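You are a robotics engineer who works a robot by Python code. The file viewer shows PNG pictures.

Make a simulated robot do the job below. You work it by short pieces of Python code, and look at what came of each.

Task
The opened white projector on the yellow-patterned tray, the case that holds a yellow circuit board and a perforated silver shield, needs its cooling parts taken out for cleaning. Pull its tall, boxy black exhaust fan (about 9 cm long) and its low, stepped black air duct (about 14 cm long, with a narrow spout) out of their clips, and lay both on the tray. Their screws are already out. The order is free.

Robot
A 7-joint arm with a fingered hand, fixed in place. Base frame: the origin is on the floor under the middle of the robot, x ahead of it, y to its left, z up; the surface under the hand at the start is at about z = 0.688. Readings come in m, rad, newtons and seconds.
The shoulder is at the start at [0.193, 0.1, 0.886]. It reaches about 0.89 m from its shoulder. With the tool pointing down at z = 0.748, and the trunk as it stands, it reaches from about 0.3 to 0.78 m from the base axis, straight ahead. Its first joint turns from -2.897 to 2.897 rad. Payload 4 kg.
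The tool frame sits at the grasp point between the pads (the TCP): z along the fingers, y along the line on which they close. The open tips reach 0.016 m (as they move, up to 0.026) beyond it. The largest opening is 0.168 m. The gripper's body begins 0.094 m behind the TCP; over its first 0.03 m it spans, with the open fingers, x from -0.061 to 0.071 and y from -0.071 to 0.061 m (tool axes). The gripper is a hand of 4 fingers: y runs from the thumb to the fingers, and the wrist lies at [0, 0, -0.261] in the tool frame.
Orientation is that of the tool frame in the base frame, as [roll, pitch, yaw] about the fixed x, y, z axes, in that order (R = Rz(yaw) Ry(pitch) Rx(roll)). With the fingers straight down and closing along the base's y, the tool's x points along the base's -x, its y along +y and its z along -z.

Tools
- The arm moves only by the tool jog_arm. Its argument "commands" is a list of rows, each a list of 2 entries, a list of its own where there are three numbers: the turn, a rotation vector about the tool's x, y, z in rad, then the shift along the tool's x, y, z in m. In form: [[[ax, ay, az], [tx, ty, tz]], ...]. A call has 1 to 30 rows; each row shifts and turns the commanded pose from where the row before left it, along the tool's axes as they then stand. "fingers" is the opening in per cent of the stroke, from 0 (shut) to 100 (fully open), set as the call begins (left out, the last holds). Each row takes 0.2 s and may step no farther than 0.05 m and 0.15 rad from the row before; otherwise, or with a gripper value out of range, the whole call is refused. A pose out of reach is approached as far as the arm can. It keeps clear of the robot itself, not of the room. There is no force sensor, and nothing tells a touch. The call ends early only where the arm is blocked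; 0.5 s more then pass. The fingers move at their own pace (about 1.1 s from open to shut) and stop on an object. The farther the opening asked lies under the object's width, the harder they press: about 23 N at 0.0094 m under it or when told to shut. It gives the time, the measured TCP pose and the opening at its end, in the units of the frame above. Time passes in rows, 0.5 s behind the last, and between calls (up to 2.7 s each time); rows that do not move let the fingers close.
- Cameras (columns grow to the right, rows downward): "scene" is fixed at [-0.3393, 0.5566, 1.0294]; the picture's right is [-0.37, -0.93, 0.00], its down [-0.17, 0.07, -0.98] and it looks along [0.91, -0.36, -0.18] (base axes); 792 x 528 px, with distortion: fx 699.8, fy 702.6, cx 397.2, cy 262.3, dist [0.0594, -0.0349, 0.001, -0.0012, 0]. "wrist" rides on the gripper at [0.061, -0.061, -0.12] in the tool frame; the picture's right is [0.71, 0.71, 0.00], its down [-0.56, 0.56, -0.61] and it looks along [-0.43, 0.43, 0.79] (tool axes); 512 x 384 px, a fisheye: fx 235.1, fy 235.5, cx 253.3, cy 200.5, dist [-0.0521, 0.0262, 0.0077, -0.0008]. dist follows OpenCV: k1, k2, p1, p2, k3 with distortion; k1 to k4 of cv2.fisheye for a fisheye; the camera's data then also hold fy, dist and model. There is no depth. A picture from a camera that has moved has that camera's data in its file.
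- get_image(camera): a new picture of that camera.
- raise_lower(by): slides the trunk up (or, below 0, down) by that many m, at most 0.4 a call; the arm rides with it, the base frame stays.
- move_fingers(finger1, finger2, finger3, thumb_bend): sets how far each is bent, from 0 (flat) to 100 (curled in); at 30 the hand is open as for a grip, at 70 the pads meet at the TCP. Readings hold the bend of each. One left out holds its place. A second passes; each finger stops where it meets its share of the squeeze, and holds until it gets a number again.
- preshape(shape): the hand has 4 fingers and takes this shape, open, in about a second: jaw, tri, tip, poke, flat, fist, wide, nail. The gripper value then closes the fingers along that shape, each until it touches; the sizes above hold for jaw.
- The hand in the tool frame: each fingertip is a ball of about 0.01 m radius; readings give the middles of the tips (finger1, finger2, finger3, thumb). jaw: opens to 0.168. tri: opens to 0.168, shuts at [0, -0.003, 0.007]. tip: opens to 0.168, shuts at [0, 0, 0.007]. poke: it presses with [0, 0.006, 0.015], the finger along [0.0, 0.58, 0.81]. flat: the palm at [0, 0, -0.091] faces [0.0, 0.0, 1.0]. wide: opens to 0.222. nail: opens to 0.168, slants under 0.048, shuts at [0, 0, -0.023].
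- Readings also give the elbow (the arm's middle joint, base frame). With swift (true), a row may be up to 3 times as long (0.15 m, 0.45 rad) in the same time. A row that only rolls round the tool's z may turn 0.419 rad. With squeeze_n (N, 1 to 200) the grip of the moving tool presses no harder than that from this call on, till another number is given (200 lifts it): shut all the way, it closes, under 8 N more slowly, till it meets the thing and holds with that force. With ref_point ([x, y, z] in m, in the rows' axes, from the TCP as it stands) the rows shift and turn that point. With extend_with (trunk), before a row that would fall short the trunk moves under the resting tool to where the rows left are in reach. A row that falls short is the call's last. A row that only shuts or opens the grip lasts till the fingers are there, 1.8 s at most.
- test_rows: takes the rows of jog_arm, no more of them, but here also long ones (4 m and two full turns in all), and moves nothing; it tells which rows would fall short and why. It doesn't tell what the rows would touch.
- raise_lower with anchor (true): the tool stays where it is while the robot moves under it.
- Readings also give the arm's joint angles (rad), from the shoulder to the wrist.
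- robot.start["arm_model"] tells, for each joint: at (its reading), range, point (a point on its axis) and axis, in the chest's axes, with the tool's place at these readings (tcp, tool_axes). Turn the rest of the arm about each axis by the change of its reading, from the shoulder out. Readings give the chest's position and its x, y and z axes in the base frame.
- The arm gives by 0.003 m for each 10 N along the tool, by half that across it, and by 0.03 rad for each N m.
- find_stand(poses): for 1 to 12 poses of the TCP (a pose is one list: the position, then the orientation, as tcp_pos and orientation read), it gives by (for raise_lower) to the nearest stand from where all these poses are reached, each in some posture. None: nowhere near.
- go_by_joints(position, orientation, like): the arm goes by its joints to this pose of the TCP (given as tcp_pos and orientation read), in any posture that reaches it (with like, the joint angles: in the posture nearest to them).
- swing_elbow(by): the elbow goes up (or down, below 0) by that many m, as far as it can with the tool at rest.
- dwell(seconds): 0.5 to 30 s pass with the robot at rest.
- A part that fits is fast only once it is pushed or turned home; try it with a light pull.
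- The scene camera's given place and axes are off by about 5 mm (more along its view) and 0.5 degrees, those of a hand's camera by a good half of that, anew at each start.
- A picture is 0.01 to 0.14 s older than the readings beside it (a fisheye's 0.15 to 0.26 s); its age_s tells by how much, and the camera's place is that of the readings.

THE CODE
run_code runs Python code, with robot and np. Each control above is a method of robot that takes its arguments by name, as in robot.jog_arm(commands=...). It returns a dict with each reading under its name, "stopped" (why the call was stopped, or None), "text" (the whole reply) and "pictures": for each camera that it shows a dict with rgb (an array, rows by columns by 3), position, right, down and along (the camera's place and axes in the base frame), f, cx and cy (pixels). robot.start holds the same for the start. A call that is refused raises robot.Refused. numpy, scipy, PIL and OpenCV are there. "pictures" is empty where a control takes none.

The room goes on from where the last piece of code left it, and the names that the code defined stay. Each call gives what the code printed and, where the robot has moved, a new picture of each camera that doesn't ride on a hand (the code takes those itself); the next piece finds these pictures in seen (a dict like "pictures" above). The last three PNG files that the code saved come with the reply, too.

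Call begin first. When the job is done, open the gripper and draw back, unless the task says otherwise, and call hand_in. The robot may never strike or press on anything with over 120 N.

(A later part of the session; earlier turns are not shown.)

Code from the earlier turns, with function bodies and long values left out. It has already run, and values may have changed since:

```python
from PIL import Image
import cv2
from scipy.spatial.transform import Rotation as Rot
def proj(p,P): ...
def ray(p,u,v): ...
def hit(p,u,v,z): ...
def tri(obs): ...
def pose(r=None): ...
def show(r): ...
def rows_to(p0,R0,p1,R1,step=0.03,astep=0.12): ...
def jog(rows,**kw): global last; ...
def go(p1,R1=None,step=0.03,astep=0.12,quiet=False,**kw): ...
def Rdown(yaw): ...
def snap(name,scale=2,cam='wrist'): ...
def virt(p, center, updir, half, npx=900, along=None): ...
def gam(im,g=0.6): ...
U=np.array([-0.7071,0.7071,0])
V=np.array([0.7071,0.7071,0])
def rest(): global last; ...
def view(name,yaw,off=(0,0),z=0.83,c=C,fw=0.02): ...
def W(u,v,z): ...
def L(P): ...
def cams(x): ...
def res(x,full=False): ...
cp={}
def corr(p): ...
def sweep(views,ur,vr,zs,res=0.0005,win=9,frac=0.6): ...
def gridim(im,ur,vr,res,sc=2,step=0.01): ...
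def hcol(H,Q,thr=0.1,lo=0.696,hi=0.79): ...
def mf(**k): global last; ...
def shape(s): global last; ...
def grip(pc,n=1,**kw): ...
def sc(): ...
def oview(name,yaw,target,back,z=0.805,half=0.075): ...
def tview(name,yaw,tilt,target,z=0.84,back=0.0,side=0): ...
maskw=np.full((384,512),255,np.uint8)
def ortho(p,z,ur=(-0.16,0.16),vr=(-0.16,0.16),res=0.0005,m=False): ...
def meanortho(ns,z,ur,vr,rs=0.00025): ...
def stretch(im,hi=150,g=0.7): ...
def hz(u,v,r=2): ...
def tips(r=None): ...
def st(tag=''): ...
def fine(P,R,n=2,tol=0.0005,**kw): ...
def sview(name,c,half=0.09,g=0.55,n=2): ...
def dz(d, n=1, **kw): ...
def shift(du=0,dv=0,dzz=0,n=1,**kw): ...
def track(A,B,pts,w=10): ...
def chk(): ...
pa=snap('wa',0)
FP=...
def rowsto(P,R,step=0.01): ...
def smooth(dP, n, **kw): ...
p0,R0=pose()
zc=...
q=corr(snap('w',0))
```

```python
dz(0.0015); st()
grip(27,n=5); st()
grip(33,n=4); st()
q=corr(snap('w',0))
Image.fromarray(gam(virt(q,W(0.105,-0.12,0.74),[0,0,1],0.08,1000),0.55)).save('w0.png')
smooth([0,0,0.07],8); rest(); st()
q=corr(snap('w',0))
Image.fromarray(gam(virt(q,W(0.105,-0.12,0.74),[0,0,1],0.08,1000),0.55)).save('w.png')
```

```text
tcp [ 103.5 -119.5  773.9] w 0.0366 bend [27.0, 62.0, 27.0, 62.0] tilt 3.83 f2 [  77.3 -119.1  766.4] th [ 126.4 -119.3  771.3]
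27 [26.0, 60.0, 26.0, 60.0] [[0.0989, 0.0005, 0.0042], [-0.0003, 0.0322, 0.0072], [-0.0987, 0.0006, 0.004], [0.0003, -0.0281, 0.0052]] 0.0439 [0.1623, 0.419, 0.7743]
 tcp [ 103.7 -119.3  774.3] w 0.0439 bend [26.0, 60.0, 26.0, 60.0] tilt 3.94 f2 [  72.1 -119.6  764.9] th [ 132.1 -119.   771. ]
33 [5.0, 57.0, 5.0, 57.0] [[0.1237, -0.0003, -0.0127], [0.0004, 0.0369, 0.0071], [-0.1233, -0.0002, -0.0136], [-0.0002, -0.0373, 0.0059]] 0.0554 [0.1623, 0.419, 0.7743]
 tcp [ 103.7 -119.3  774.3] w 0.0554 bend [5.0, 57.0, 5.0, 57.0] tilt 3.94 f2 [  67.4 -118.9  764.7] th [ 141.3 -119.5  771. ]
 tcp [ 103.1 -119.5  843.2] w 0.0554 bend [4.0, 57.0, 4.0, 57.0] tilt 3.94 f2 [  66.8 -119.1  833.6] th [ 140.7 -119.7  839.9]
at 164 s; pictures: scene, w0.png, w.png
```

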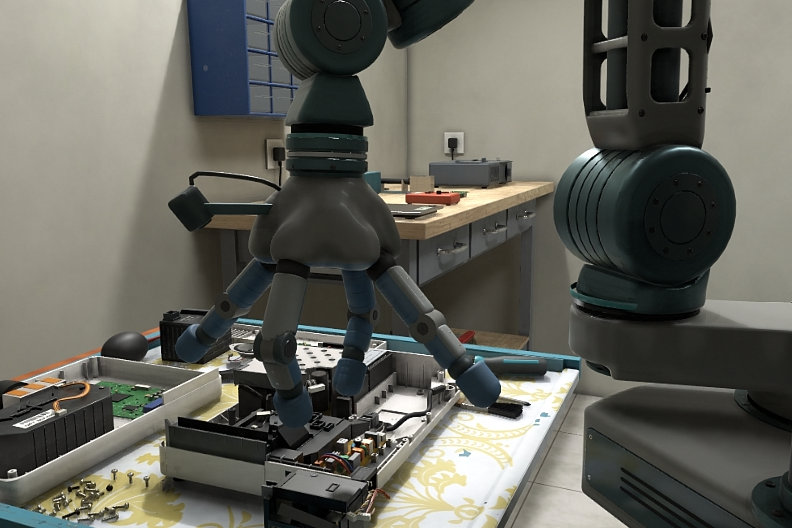

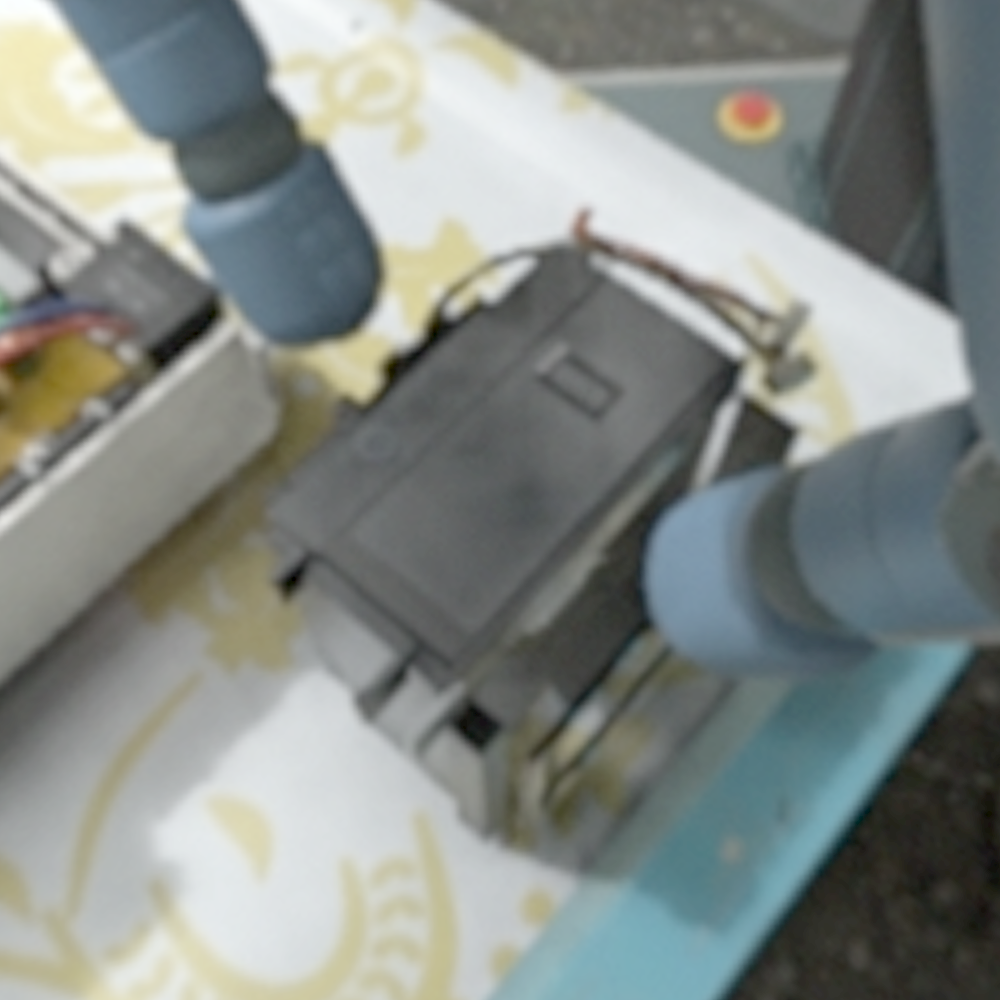

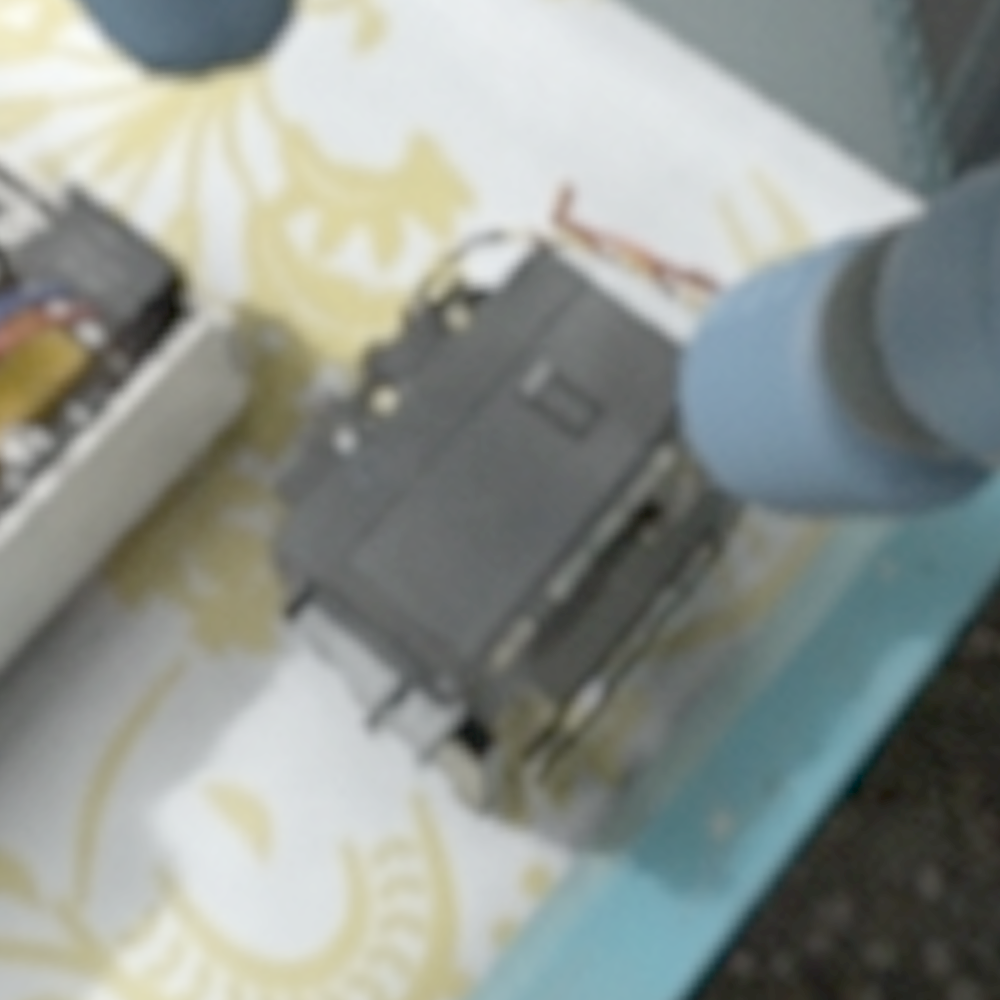

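```python
go(W(-0.03,-0.04,0.85),Rdown(-135)); shape('wide'); grip(100)
def cview(name,yaw,target,back,z=0.795):
    f=Rot.from_euler('z',yaw,degrees=True).apply(V)
    P=np.array(target)-f*back; P[2]=z
    go(P,Rdown(yaw),quiet=True); rest(); p=snap(name,0); p['mask']=maskw; cp[name]=corr(p); st(name)
TD=W(-0.05,-0.04,0.74)
cview('d1',-180,TD,0.02)
cview('d2',-135,TD,0.0)
cview('d3',-90,TD,0.02)
cview('d4',-45,TD,0.0)
cview('d5',0,TD,0.02)
cview('d6',45,TD,0.0)
cview('d7',90,TD,0.02)
go(W(-0.05,-0.04,0.83),Rdown(45))
for i,n in enumerate(('d1','d5','d7')):
    Image.fromarray(gam(virt(cp[n],W(-0.05,-0.04,0.735),[0,0,1],0.07,1000),0.55)).save(f'v{i}.png')
```

```text
t 165.6 pos [0.3159, 0.3807, 0.8498] ori [-3.141, -0.001, 0.79] w 0.0552 bend [4.0, 57.0, 4.0, 57.0] stopped None
wide [7.0, 10.0, 7.0, 5.0] [[0.1216, 0.0001, -0.0112], [0.0004, 0.1187, -0.01], [-0.1222, 0.0011, -0.0117], [0.0002, -0.1205, -0.0095]] 0.2207 None
100 [7.0, 9.0, 7.0, 4.0] [[0.1216, 0.0001, -0.0112], [-0.0002, 0.1196, -0.0097], [-0.1222, 0.0011, -0.0117], [0.0001, -0.122, -0.0117]] 0.2211 [0.3157, 0.381, 0.8496]
d1 tcp [-47.4 -22.5 794.3] w 0.2214 bend [7.0, 9.0, 7.0, 4.0] tilt 0.32 f2 [-131.8 -107.1  804.3] th [ 38.8  63.9 805.7]
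d2 tcp [-52.1 -39.7 796.9] w 0.2214 bend [7.0, 9.0, 7.0, 4.0] tilt 0.25 f2 [-171.7  -40.   806.8] th [ 69.9 -39.6 808.4]
d3 tcp [-29.1 -40.  794.7] w 0.2214 bend [7.0, 9.0, 7.0, 4.0] tilt 0.23 f2 [-113.9   44.3  804.7] th [  57.5 -126.   806.1]
d4 tcp [-49.9 -40.2 793.1] w 0.2214 bend [7.0, 9.0, 7.0, 4.0] tilt 0.19 f2 [-49.7  79.4 802.5] th [ -50.1 -162.2  805.1]
d5 tcp [-48.9 -60.4 797.1] w 0.2214 bend [7.0, 9.0, 7.0, 4.0] tilt 0.15 f2 [ 35.1  24.7 807. ] th [-134.8 -147.1  808.6]
d6 tcp [-51.4 -38.3 794.2] w 0.2214 bend [7.0, 9.0, 7.0, 4.0] tilt 0.29 f2 [ 68.2 -38.3 803.4] th [-173.3  -38.1  806.5]
d7 tcp [-70.1 -39.7 795.1] w 0.2214 bend [7.0, 9.0, 7.0, 4.0] tilt 0.24 f2 [  14.7 -124.   805.2] th [-156.5   46.5  806.4]
t 184.8 pos [0.3267, 0.3666, 0.8284] ori [-3.141, 0.004, -2.353] w 0.2214 bend [7.0, 9.0, 7.0, 4.0] stopped None
at 185 s; pictures: scene, v0.png, v1.png, v2.png
```

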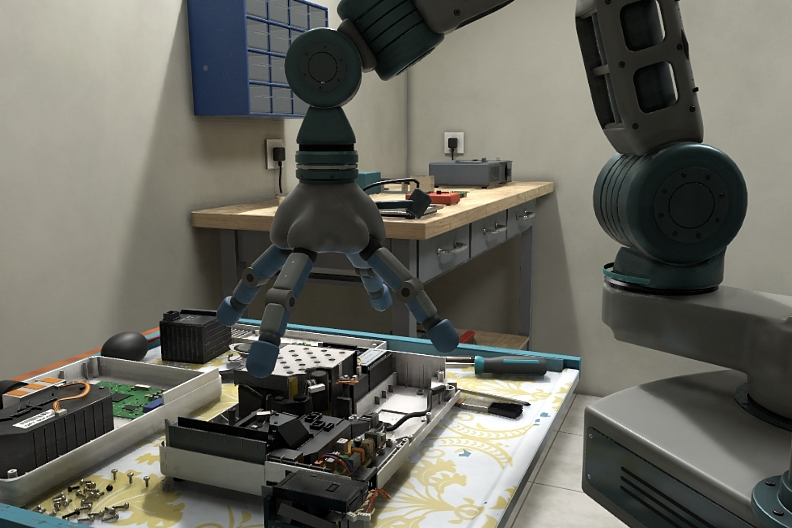

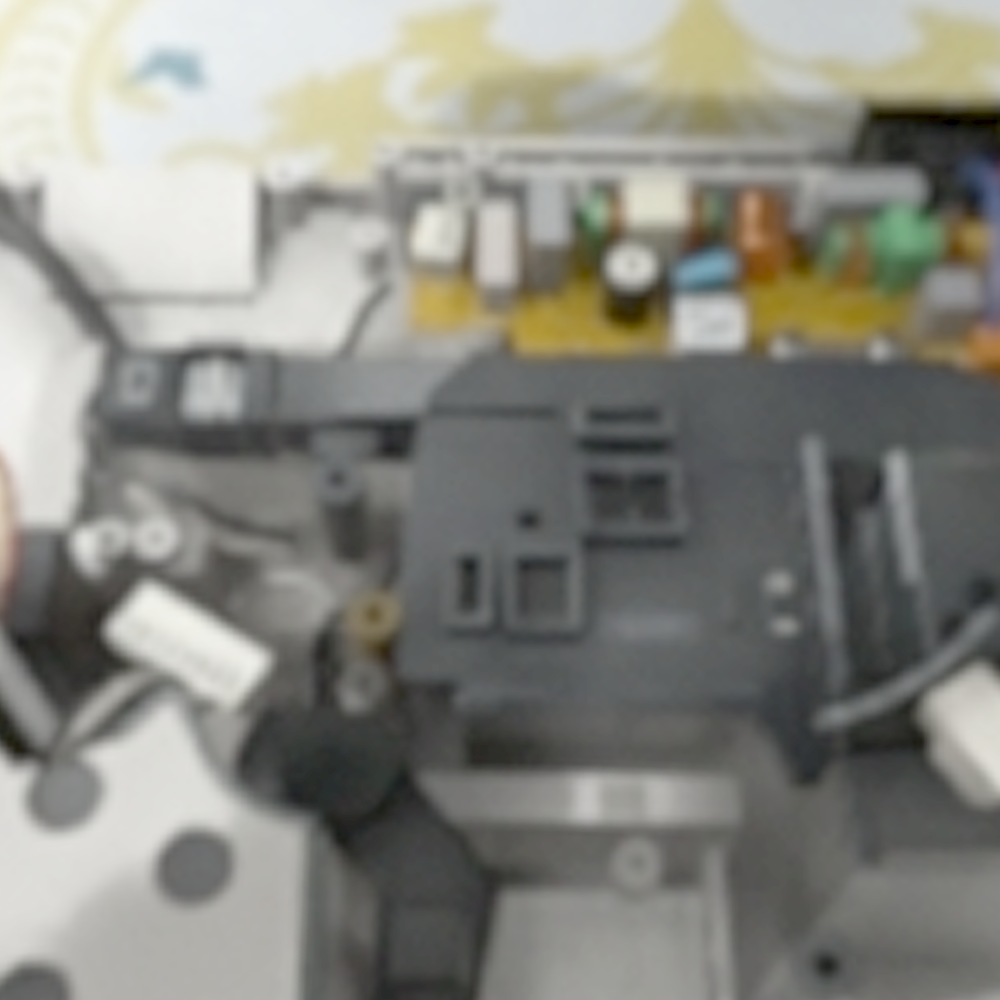

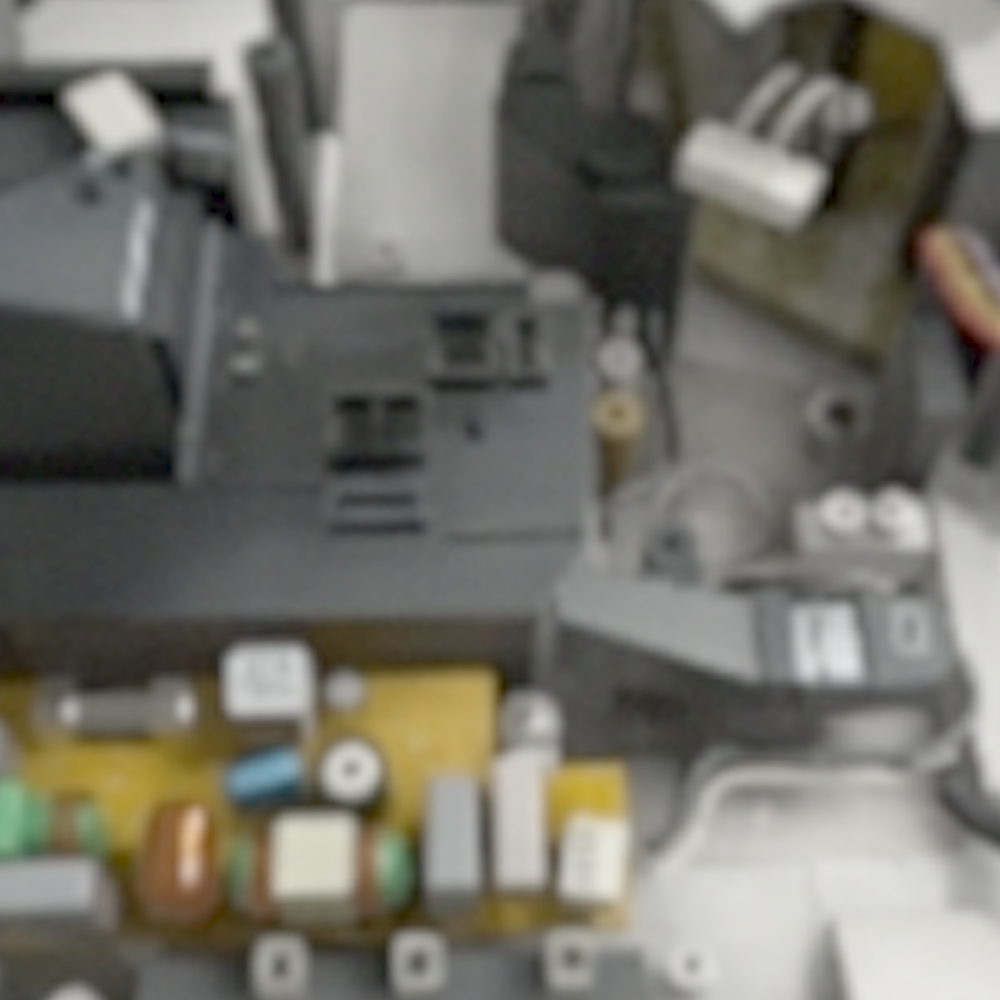

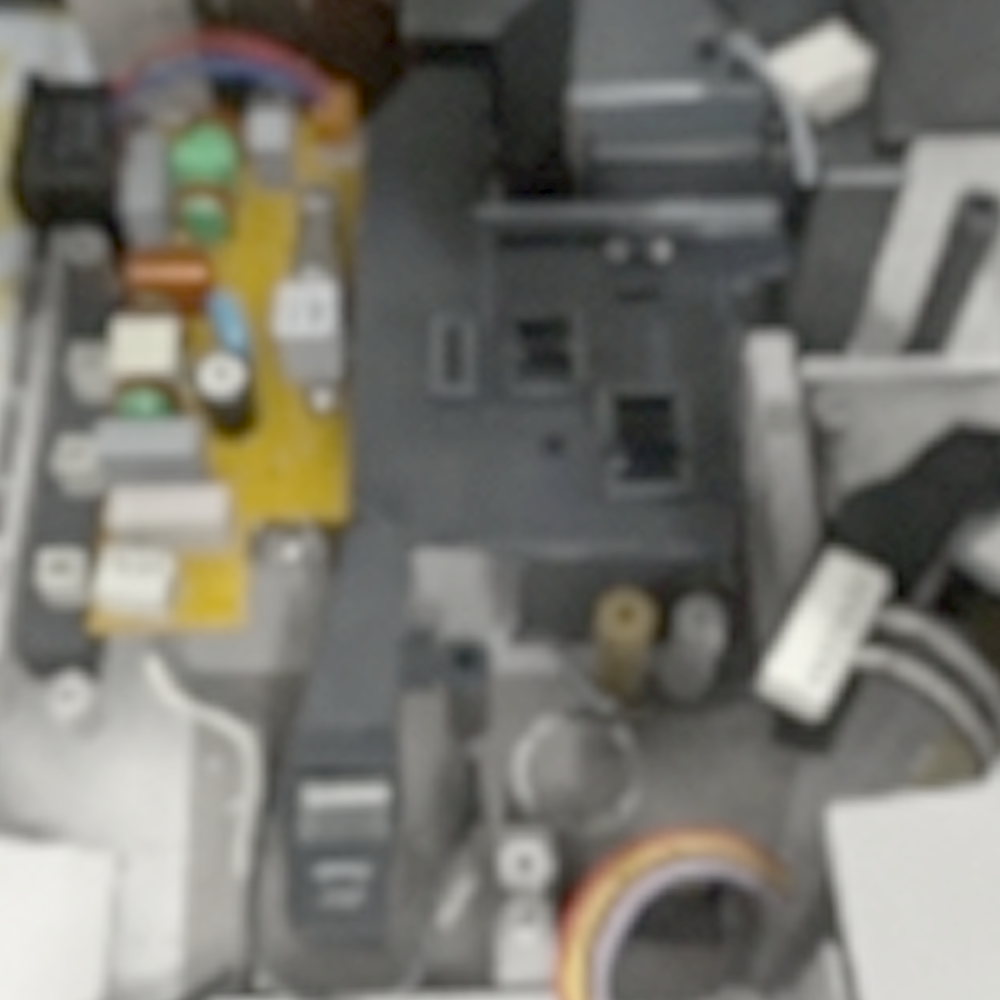

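```python
def vpix(p,center,updir,half,x,y,npx=1000):
    c=np.array(center,float);a=c-p['position'];a/=np.linalg.norm(a)
    dn=-np.array(updir,float);dn-=a*(dn@a);dn/=np.linalg.norm(dn);rt=np.cross(dn,a)
    P=c+(x/(npx-1)*2-1)*half*rt+(y/(npx-1)*2-1)*half*dn
    return (p,*proj(p,P))
def T3(**k):
    X,e=tri([vpix(cp[n],W(-0.05,-0.04,0.735),[0,0,1],0.07,*xy) for n,xy in k.items()]); return (L(X)*1000).round(1),np.abs(e).max()
for nm,k in dict(
 cyl=dict(d1=(631,265),d5=(351,769),d7=(222,374)),
 conn=dict(d1=(710,325),d5=(266,680),d7=(306,310)),
 hole=dict(d1=(528,519),d5=(472,428),d7=(552,443)),
 brass=dict(d1=(372,613),d5=(617,412),d7=(627,612)),
 lug=dict(d1=(341,482),d5=(672,546),d7=(466,658)),
 whitecomp_end=dict(d1=(498,285),d5=(520,757),d7=(228,503)),
 grey_end=dict(d1=(548,235),d5=(453,778),d7=(197,437)),
 small=dict(d5=(345,688),d7=(322,400)),
 post=dict(d5=(537,718),d7=(291,548)),
 boardcorner=dict(d5=(497,670),d7=(350,518)),
 boardcorner2=dict(d1=(412,328),d5=(625,765),d7=(243,622)),
 spoutbox=dict(d1=(212,388),d5=(828,640),d7=(343,797)),
 spoutend=dict(d1=(138,380),d5=(910,627),d7=(342,893)),
 spoutkink=dict(d1=(275,358),d5=(762,680),d7=(305,728)),
 spoutkink2=dict(d1=(275,420),d5=(757,597),d7=(397,728)),
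 wpost=dict(d1=(155,536),d5=(843,511),d7=(524,861)),
 ledge_end=dict(d1=(738,795),d7=(768,335)),
 pin=dict(d1=(778,581),d5=(243,363),d7=(617,248)),
 stepcorner=dict(d1=(428,410),d5=(582,535)),
 corner=dict(d1=(400,680),d5=(585,290),d7=(728,550)),
 ).items(): print(nm,*T3(**k))
ur=(-0.2,0.06);vr=(-0.125,0.025)
vs=[cp['d%d'%i] for i in range(1,8)]+[cp[n] for n in ('t1','t3','t5','o2','t2','t4','b7','b8')]
H,Q,col=sweep(vs,ur,vr,np.arange(0.708,0.786,0.001),win=6); Hur,Hvr=ur,vr
Image.fromarray(gridim(hcol(H,Q,0.08),ur,vr,0.0005,sc=3)).save('h.png')
Image.fromarray(gridim(stretch(meanortho(['t1','t3','t5'],0.737,ur,vr,0.0005),220),ur,vr,0.0005,sc=3)).save('duct.png')
```

```text
cyl [-30.8 -80.3 737.8] 0.5
conn [-19.5 -68.6 738.5] 0.4
hole [-46.  -32.8 742.6] 0.4
brass [-67.  -23.2 732.6] 0.5
lug [-73.3 -45.  731.2] 1.0
whitecomp_end [-51.4 -78.  735.6] 1.2
grey_end [-43.6 -82.6 741.2] 0.8
small [-29.2 -66.4 729.9] 0.1
post [-54.5 -69.9 728.8] 0.4
boardcorner [-49.  -62.1 727.4] 0.6
boardcorner2 [-65.2 -76.  726.9] 1.3
spoutbox [-93.2 -60.4 732.5] 1.0
spoutend [-104.6  -59.8  733.9] 0.7
spoutkink [-84.  -65.9 732.5] 1.2
spoutkink2 [-83.8 -54.1 733. ] 1.4
wpost [-99.6 -37.5 727.4] 0.4
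ledge_end [-18.8   1.2 731.5] 0.1
pin [-13.8 -22.8 745. ] 0.6
stepcorner [-60.5 -50.  742.3] 0.4
corner [-62.3  -9.4 742.6] 0.7
at 185 s; pictures: h.png, duct.png
```

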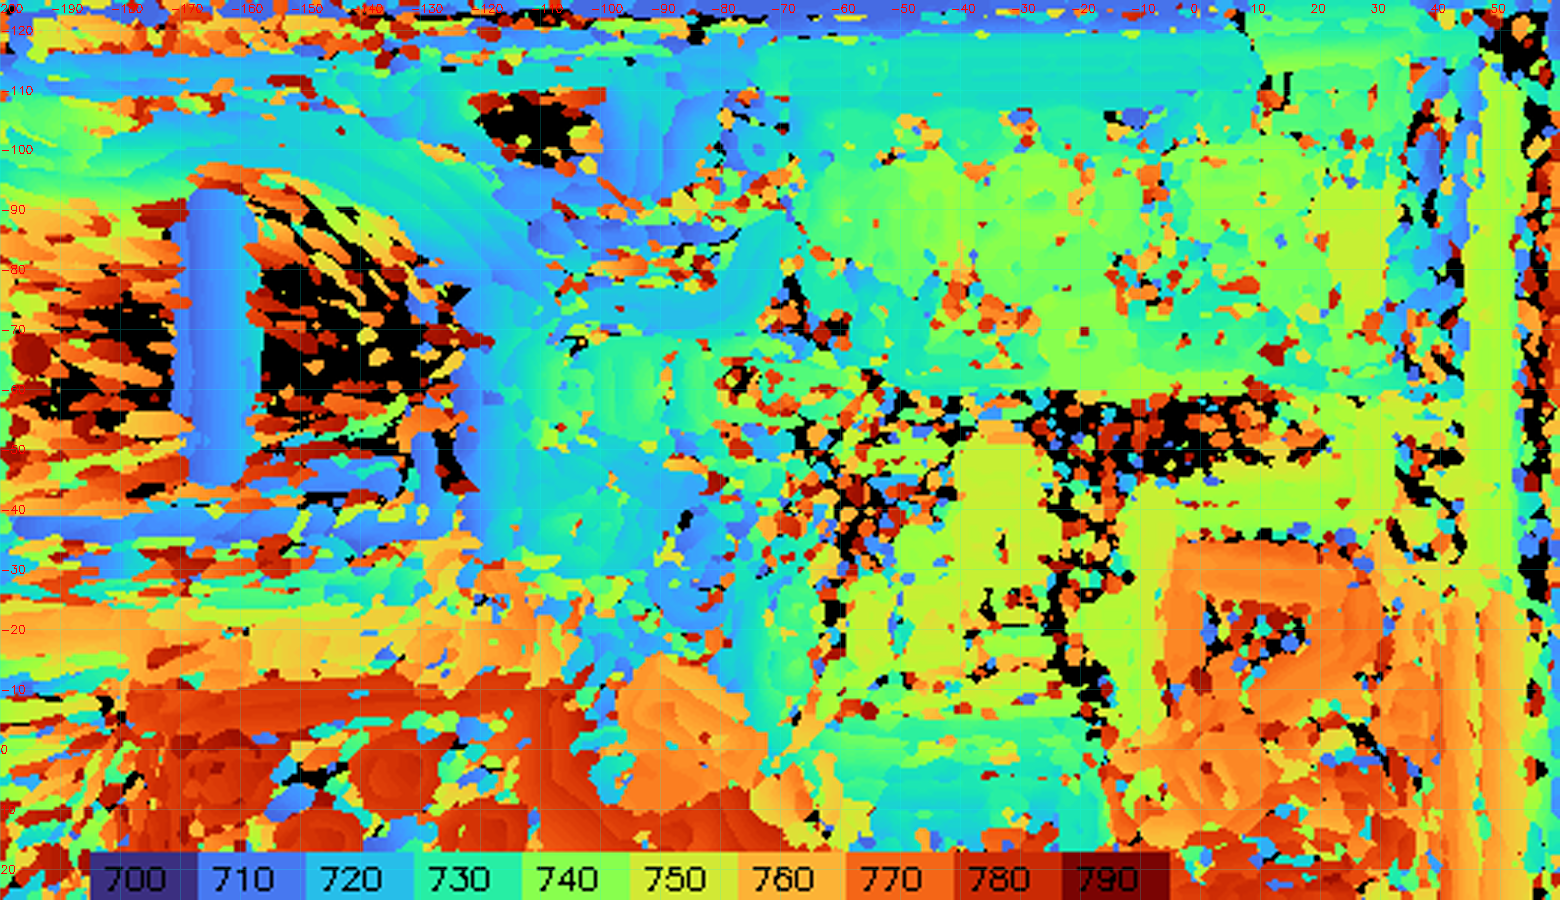

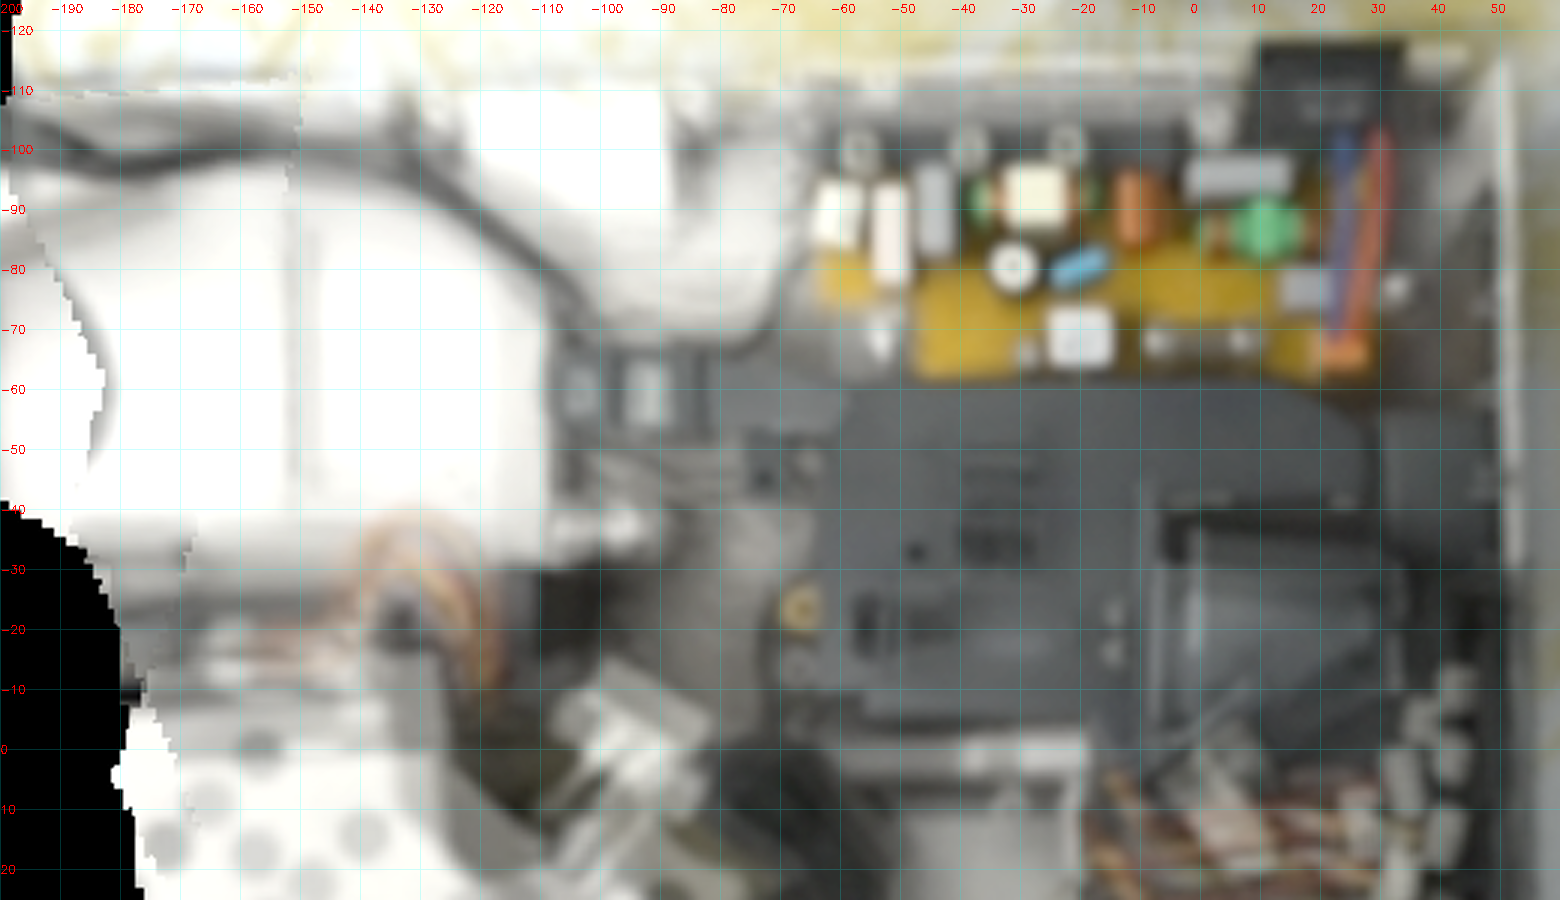

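```python
def section(views,us,vr,zr,rs=0.0001):
    vs_=np.arange(vr[0],vr[1],rs); zs=np.arange(zr[1],zr[0],-rs); G=[]
    for p in views:
        A=0
        for u in us:
            uv=proj(p,W(u,vs_[None,:],zs[:,None])).astype(np.float32)
            A=A+cv2.remap(np.log(cv2.cvtColor(p['rgb'],cv2.COLOR_RGB2GRAY).astype(np.float32)+15),uv[...,0],uv[...,1],cv2.INTER_CUBIC)
        A=cv2.GaussianBlur(A/len(us),(0,0),2); g=np.gradient(A,axis=1); G.append(g)
    G=np.array(G); pos=np.clip(G,0,0.03).mean(0); neg=np.clip(-G,0,0.03).mean(0)
    im=np.stack([pos,0.5*(pos+neg),neg],-1); im=np.clip(im/im.max()*300,0,255).astype(np.uint8)
    for v in np.arange(np.ceil(vr[0]/0.005)*0.005,vr[1],0.005):
        x=int((v-vr[0])/rs); cv2.line(im,(x,0),(x,8),(255,255,255),1); cv2.putText(im,'%d'%round(v*1000),(x-8,20),0,0.35,(255,255,255),1)
    for z in np.arange(np.ceil(zr[0]/0.005)*0.005,zr[1],0.005):
        y=int((zr[1]-z)/rs); im[min(y,len(im)-1),::6]=255; cv2.putText(im,'%d'%round(z*1000),(0,y-2),0,0.35,(255,255,255),1)
    return im
vs=[cp[n] for n in ('d1','d2','d3','d4','d5','d6','d7','t1','t3','t5','t6','o2','b4','b5','b8')]
a=section(vs,np.arange(-0.052,-0.043,0.001),(-0.025,0.02),(0.715,0.752))
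b=section(vs,np.arange(-0.038,-0.030,0.001),(-0.025,0.02),(0.715,0.752))
c=section(vs,np.arange(-0.045,-0.036,0.001),(-0.09,-0.045),(0.715,0.752))
d=section(vs,np.arange(-0.096,-0.087,0.001),(-0.083,-0.038),(0.708,0.745))
hh=min(x.shape[0] for x in (a,b,c,d)); ww=min(x.shape[1] for x in (a,b,c,d))
a,b,c,d=[x[:hh,:ww] for x in (a,b,c,d)]
Image.fromarray(np.vstack([np.hstack([a,b]),np.hstack([c,d])])).resize((ww*3,hh*3)).save('sec.png')
Image.fromarray(gam(virt(cp['d2'],W(-0.04,-0.01,0.735),[0,0,1],0.04,800),0.5)).save('v0.png')
Image.fromarray(gam(virt(cp['t6'],W(-0.04,-0.01,0.735),[0,0,1],0.04,800),0.5)).save('v1.png')
```

```text
at 185 s; pictures: sec.png, v0.png, v1.png
```

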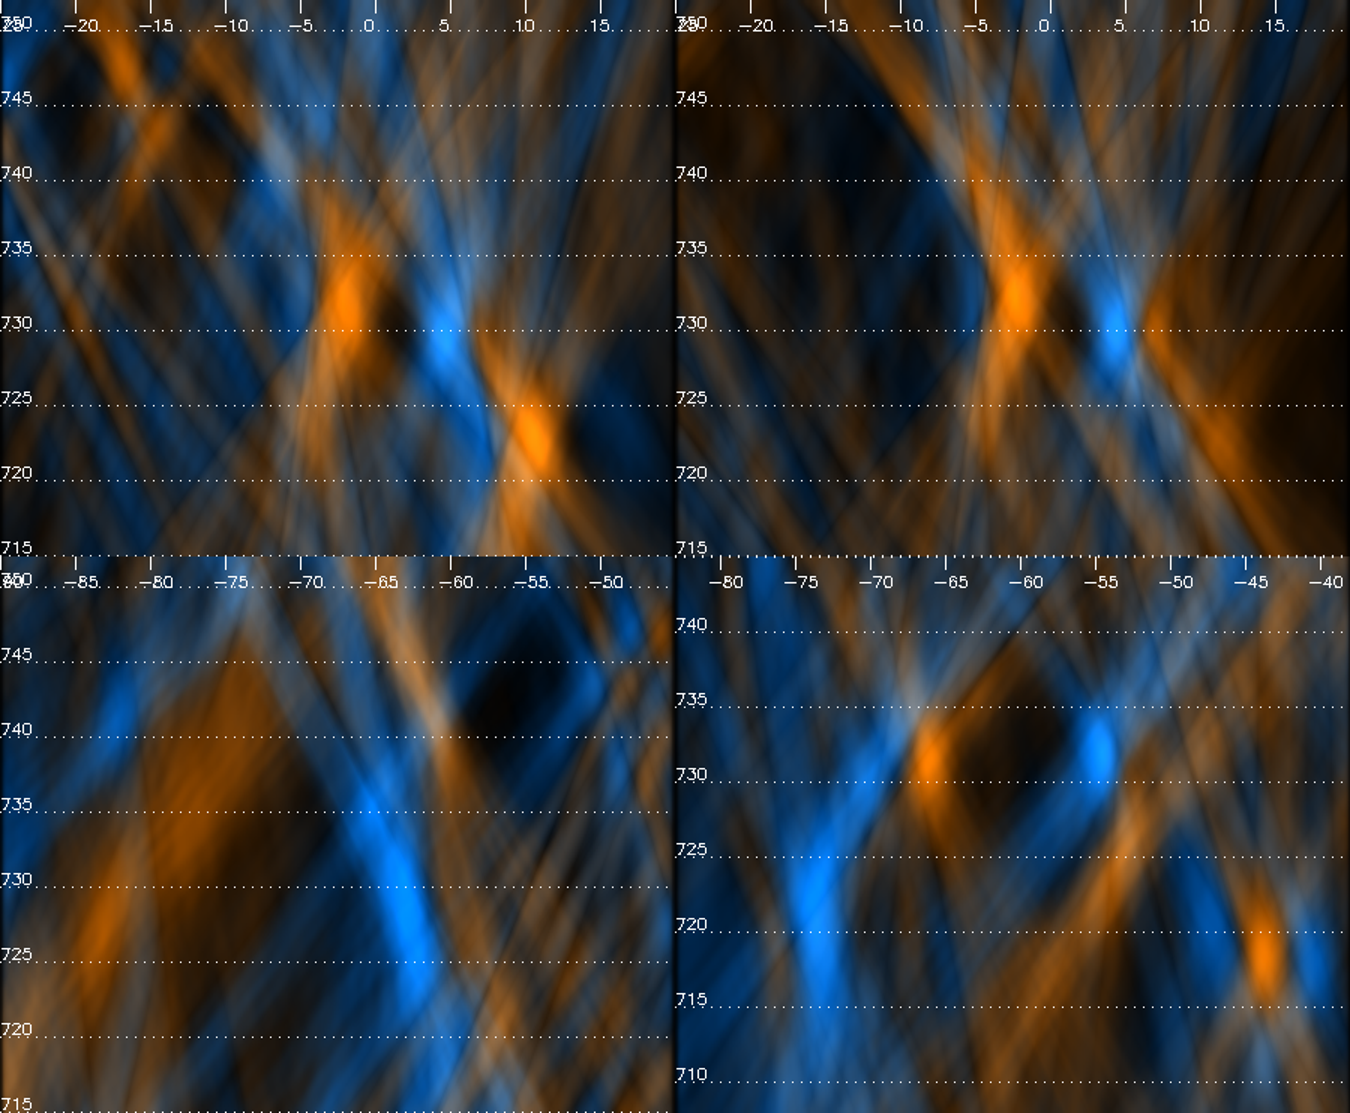

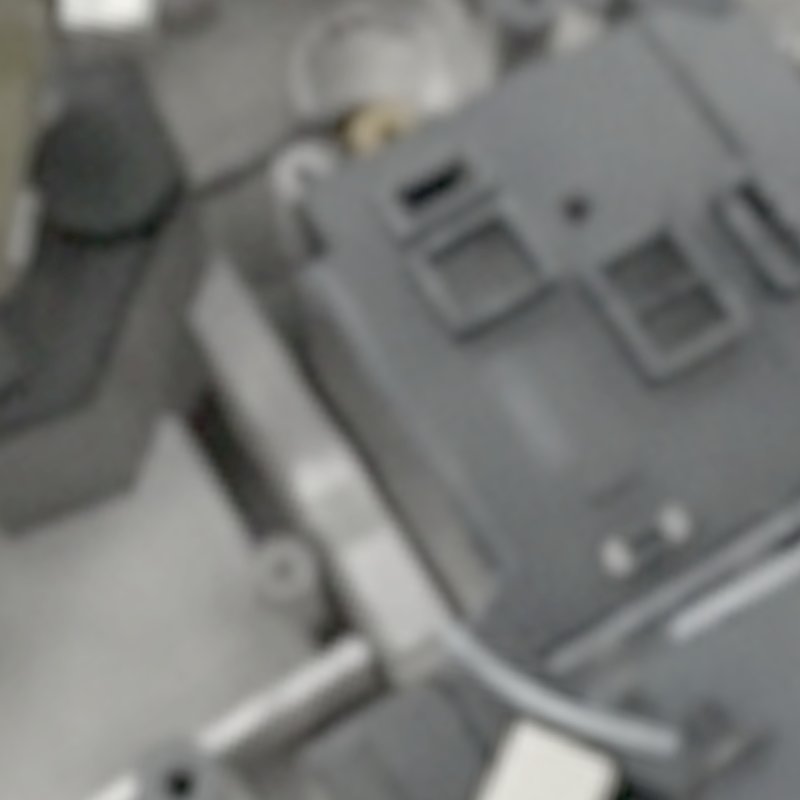

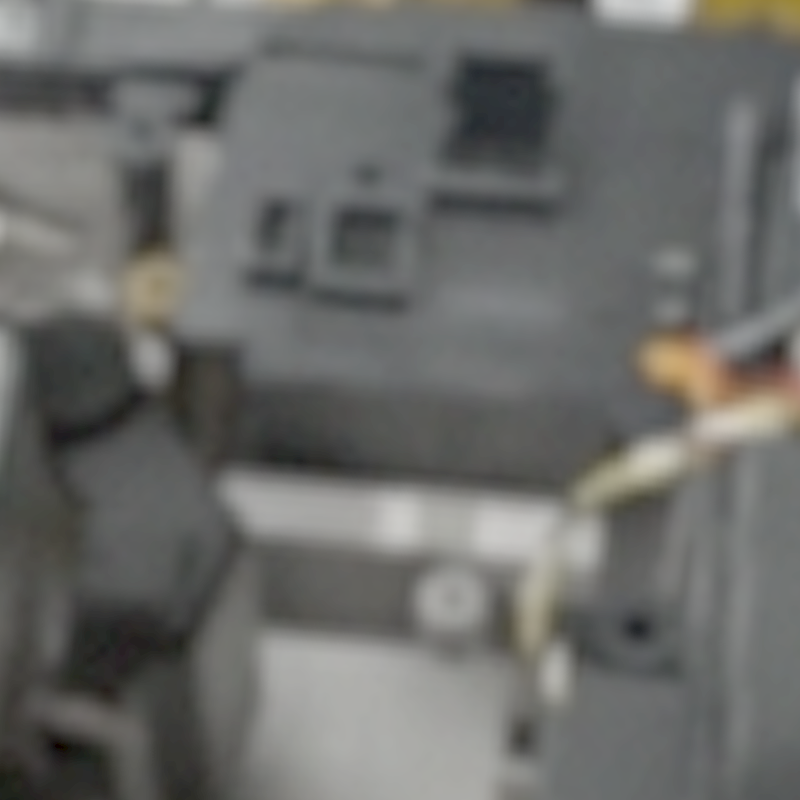

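```python
Ry=Rdown(-45)
# yaw so finger3 swings 3 deg toward -v; lean so the -v tip is 2.7 deg lower
Ryaw=Rot.from_euler('z',3,degrees=True).as_matrix()
if (Ryaw@-U)@V>0: Ryaw=Ryaw.T
Rl=Rot.from_rotvec(U*np.radians(2.7)).as_matrix()
if (Rl@V)[2]<0: Rl=Rl.T
RD=Rl@Ryaw@Ry
go(W(-0.0415,-0.0335,0.83),RD)
shape('tip'); grip(36,n=4,squeeze_n=200); print((tips()*1000).round(1))
mf(finger1=0,finger3=0,finger2=56,thumb_bend=56); rest(); st(); print((tips()*1000).round(1))
mf(finger2=62,thumb_bend=62); rest(); st(); print((tips()*1000).round(1))
mf(finger2=54,thumb_bend=54); rest(); st(); print((tips()*1000).round(1))
jog([[[0,0,0],[0,0,0]]]); st()
```

```text
t 188.1 pos [0.3243, 0.3763, 0.8307] ori [3.096, -0.007, 2.303] w 0.2214 bend [7.0, 9.0, 7.0, 4.0] stopped None
tip [6.0, 29.0, 6.0, 30.0] [[0.1226, 0.0004, -0.0122], [-0.0003, 0.0943, 0.0055], [-0.1227, 0.0006, -0.0118], [0.0006, -0.0941, 0.0059]] 0.1677 None
36 [5.0, 56.0, 5.0, 55.0] [[0.1232, -0.0002, -0.0129], [0.0, 0.0385, 0.0063], [-0.1242, -0.0001, -0.013], [-0.0006, -0.0403, 0.006]] 0.0622 [0.3244, 0.3761, 0.8308]
[[  81.8  -29.9  844.5]
 [ -43.1    3.7  826.3]
 [-165.3  -41.7  842.9]
 [ -39.8  -75.   823. ]]
[0.0, 56.0, 0.0, 56.0] [[0.1262, -0.0003, -0.0156], [0.0, 0.0385, 0.0063], [-0.1259, -0.0006, -0.0149], [0.0002, -0.0393, 0.0063]] 0.1186 None
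 tcp [-41.2 -35.  830.8] w 0.1186 bend [0.0, 56.0, 0.0, 56.0] tilt 2.64 f2 [-43.1   3.7 826.3] th [-39.1 -73.9 822.7]
[[  84.8  -29.9  847.3]
 [ -43.1    3.7  826.3]
 [-167.   -42.3  844.8]
 [ -39.1  -73.9  822.7]]
[0.0, 62.0, 0.0, 62.0] [[0.1262, -0.0003, -0.0156], [0.0, 0.0269, 0.007], [-0.1259, -0.0006, -0.0149], [-0.0004, -0.0262, 0.0073]] 0.116 None
 tcp [-41.2 -35.  830.8] w 0.116 bend [0.0, 62.0, 0.0, 62.0] tilt 2.64 f2 [-42.5  -7.8 825. ] th [-40.3 -60.8 822.3]
[[  84.8  -29.9  847.3]
 [ -42.5   -7.8  825. ]
 [-167.   -42.3  844.8]
 [ -40.3  -60.8  822.3]]
[0.0, 54.0, 0.0, 54.0] [[0.1262, -0.0003, -0.0156], [-0.0006, 0.0423, 0.0068], [-0.1259, -0.0006, -0.0149], [0.0001, -0.0428, 0.0069]] 0.1202 None
 tcp [-41.2 -34.9 830.8] w 0.1202 bend [0.0, 54.0, 0.0, 54.0] tilt 2.64 f2 [-43.2   8.5 825.2] th [-38.9 -77.3 822. ]
[[  84.8  -29.9  847.3]
 [ -43.2    8.5  825.2]
 [-166.9  -42.3  844.8]
 [ -38.9  -77.3  822. ]]
 tcp [-41.2 -35.  830.8] w 0.1202 bend [0.0, 54.0, 0.0, 54.0] tilt 2.64 f2 [-43.3   8.5 825.2] th [-39.  -77.4 822. ]
at 196 s; pictures: scene
```

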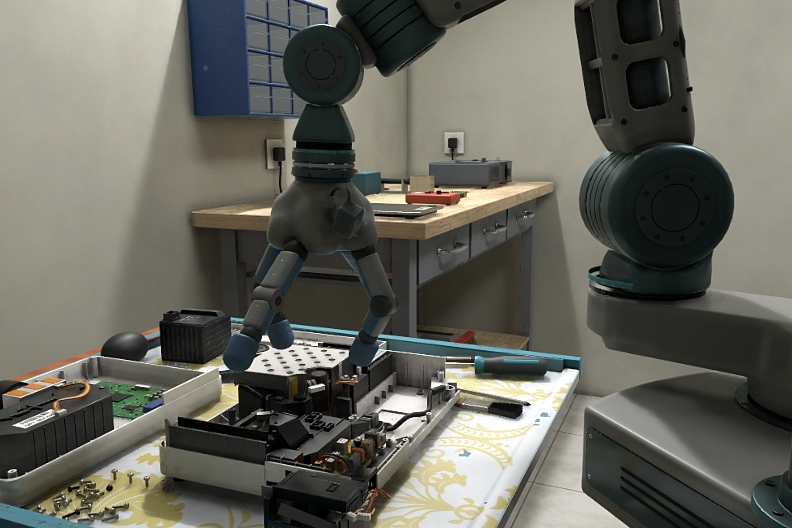

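```python
mf(finger2=55.5,thumb_bend=56.3)
go(W(-0.041,-0.033,0.775),RD,step=0.015); fine(W(-0.041,-0.033,0.760),RD,3); rest(); st(); print((tips()*1000).round(1))
def wview(name,c,half=0.07,up=[0,0,1]):
    q=corr(snap(name,0)); Image.fromarray(gam(virt(q,c,up,half,1000),0.55)).save(name+'.png'); return q
q=wview('w',W(-0.04,-0.033,0.745),0.08)
S=sview('s',W(-0.04,-0.033,0.76),0.1)
```

```text
[0.0, 55.0, 0.0, 56.0] [[0.1262, -0.0003, -0.0156], [-0.0002, 0.0409, 0.0067], [-0.1259, -0.0006, -0.0149], [0.0005, -0.0391, 0.0079]] 0.119 None
t 198.3 pos [0.3274, 0.3771, 0.7759] ori [3.098, -0.006, 2.299] w 0.1189 bend [0.0, 55.0, 0.0, 56.0] stopped None
fine tcp [-40.  -34.2 759.3] w 0.1189 bend [0.0, 55.0, 0.0, 56.0] tilt 3.24 f2 [-42.3   6.9 754.9] th [-37.6 -72.7 749.2]
 tcp [-40.2 -34.5 759.3] w 0.1189 bend [0.0, 55.0, 0.0, 56.0] tilt 3.24 f2 [-42.5   6.6 754.9] th [-37.7 -73.  749.2]
[[  85.9  -29.2  775. ]
 [ -42.5    6.6  754.9]
 [-165.8  -42.4  774. ]
 [ -37.7  -73.   749.2]]
at 201 s; pictures: scene, w.png, s.png
```

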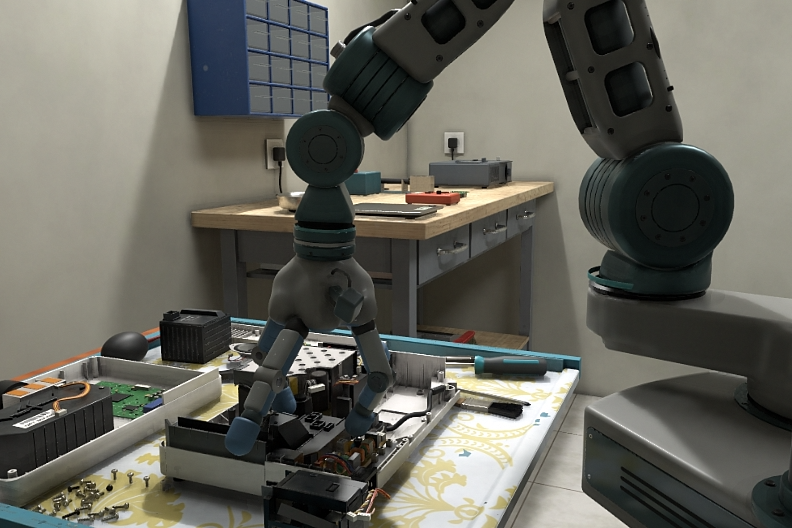

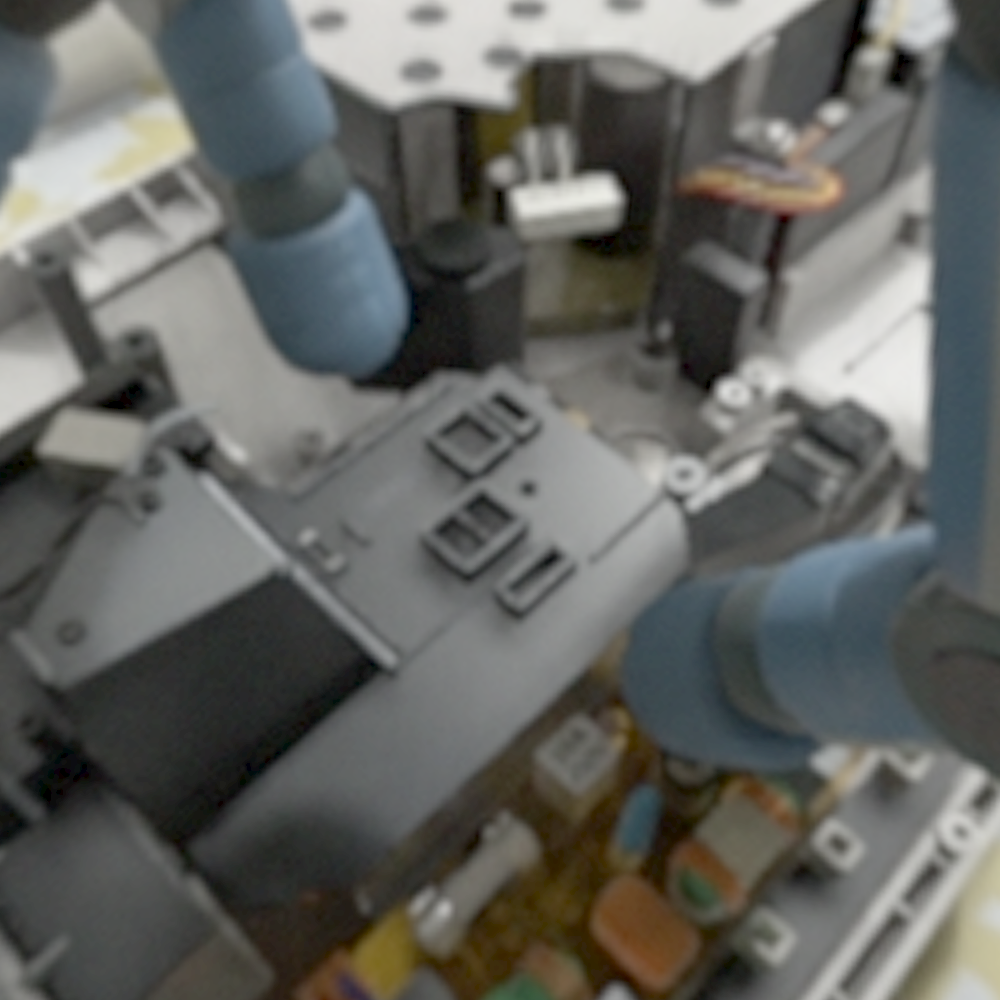

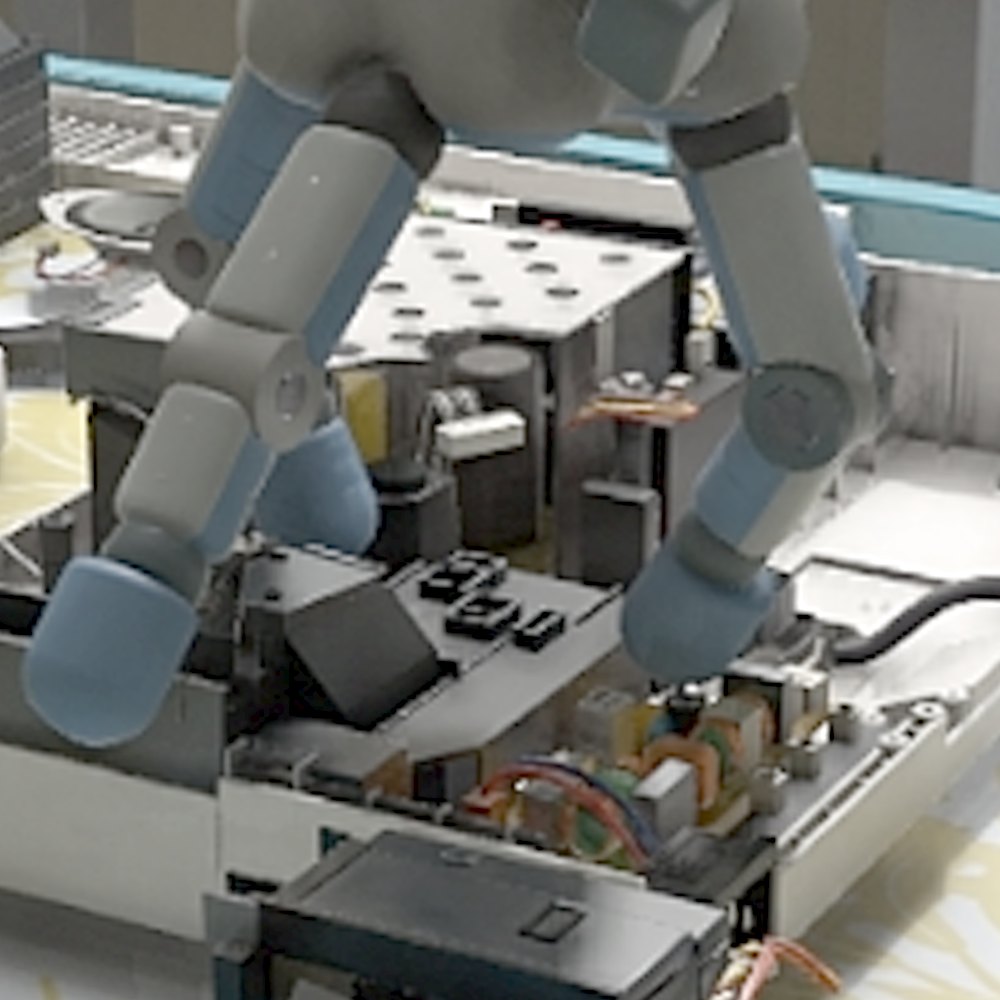

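```python
shift(du=-0.002,dv=0.002,dzz=-0.003); st()
zc=0.7563
for i in range(9):
    dz(-0.0015); zc-=0.0015; st(round(zc*1000,1))
    if pose()[0][2]-zc>0.0019: break
rest(); st()
q=wview('w',W(-0.04,-0.033,0.745),0.07)
S=sview('s',W(-0.04,-0.033,0.75),0.07)
```

```text
tcp [-41.8 -30.3 756.1] w 0.1189 bend [0.0, 55.0, 0.0, 56.0] tilt 3.24 f2 [-44.    9.9 752.6] th [-39.4 -68.9 746. ]
754.8 tcp [-42.4 -31.9 755.7] w 0.1189 bend [0.0, 55.0, 0.0, 56.0] tilt 3.24 f2 [-44.1   9.4 752.6] th [-40.  -70.4 745.6]
753.3 tcp [-42.2 -32.  755.3] w 0.1189 bend [0.0, 55.0, 0.0, 56.0] tilt 3.3 f2 [-44.    8.7 750.9] th [-40.  -70.6 745.2]
 tcp [-42.9 -32.  754.3] w 0.1189 bend [0.0, 55.0, 0.0, 56.0] tilt 3.3 f2 [-44.5   8.8 751.3] th [-40.7 -70.5 744.2]
at 203 s; pictures: scene, w.png, s.png
```

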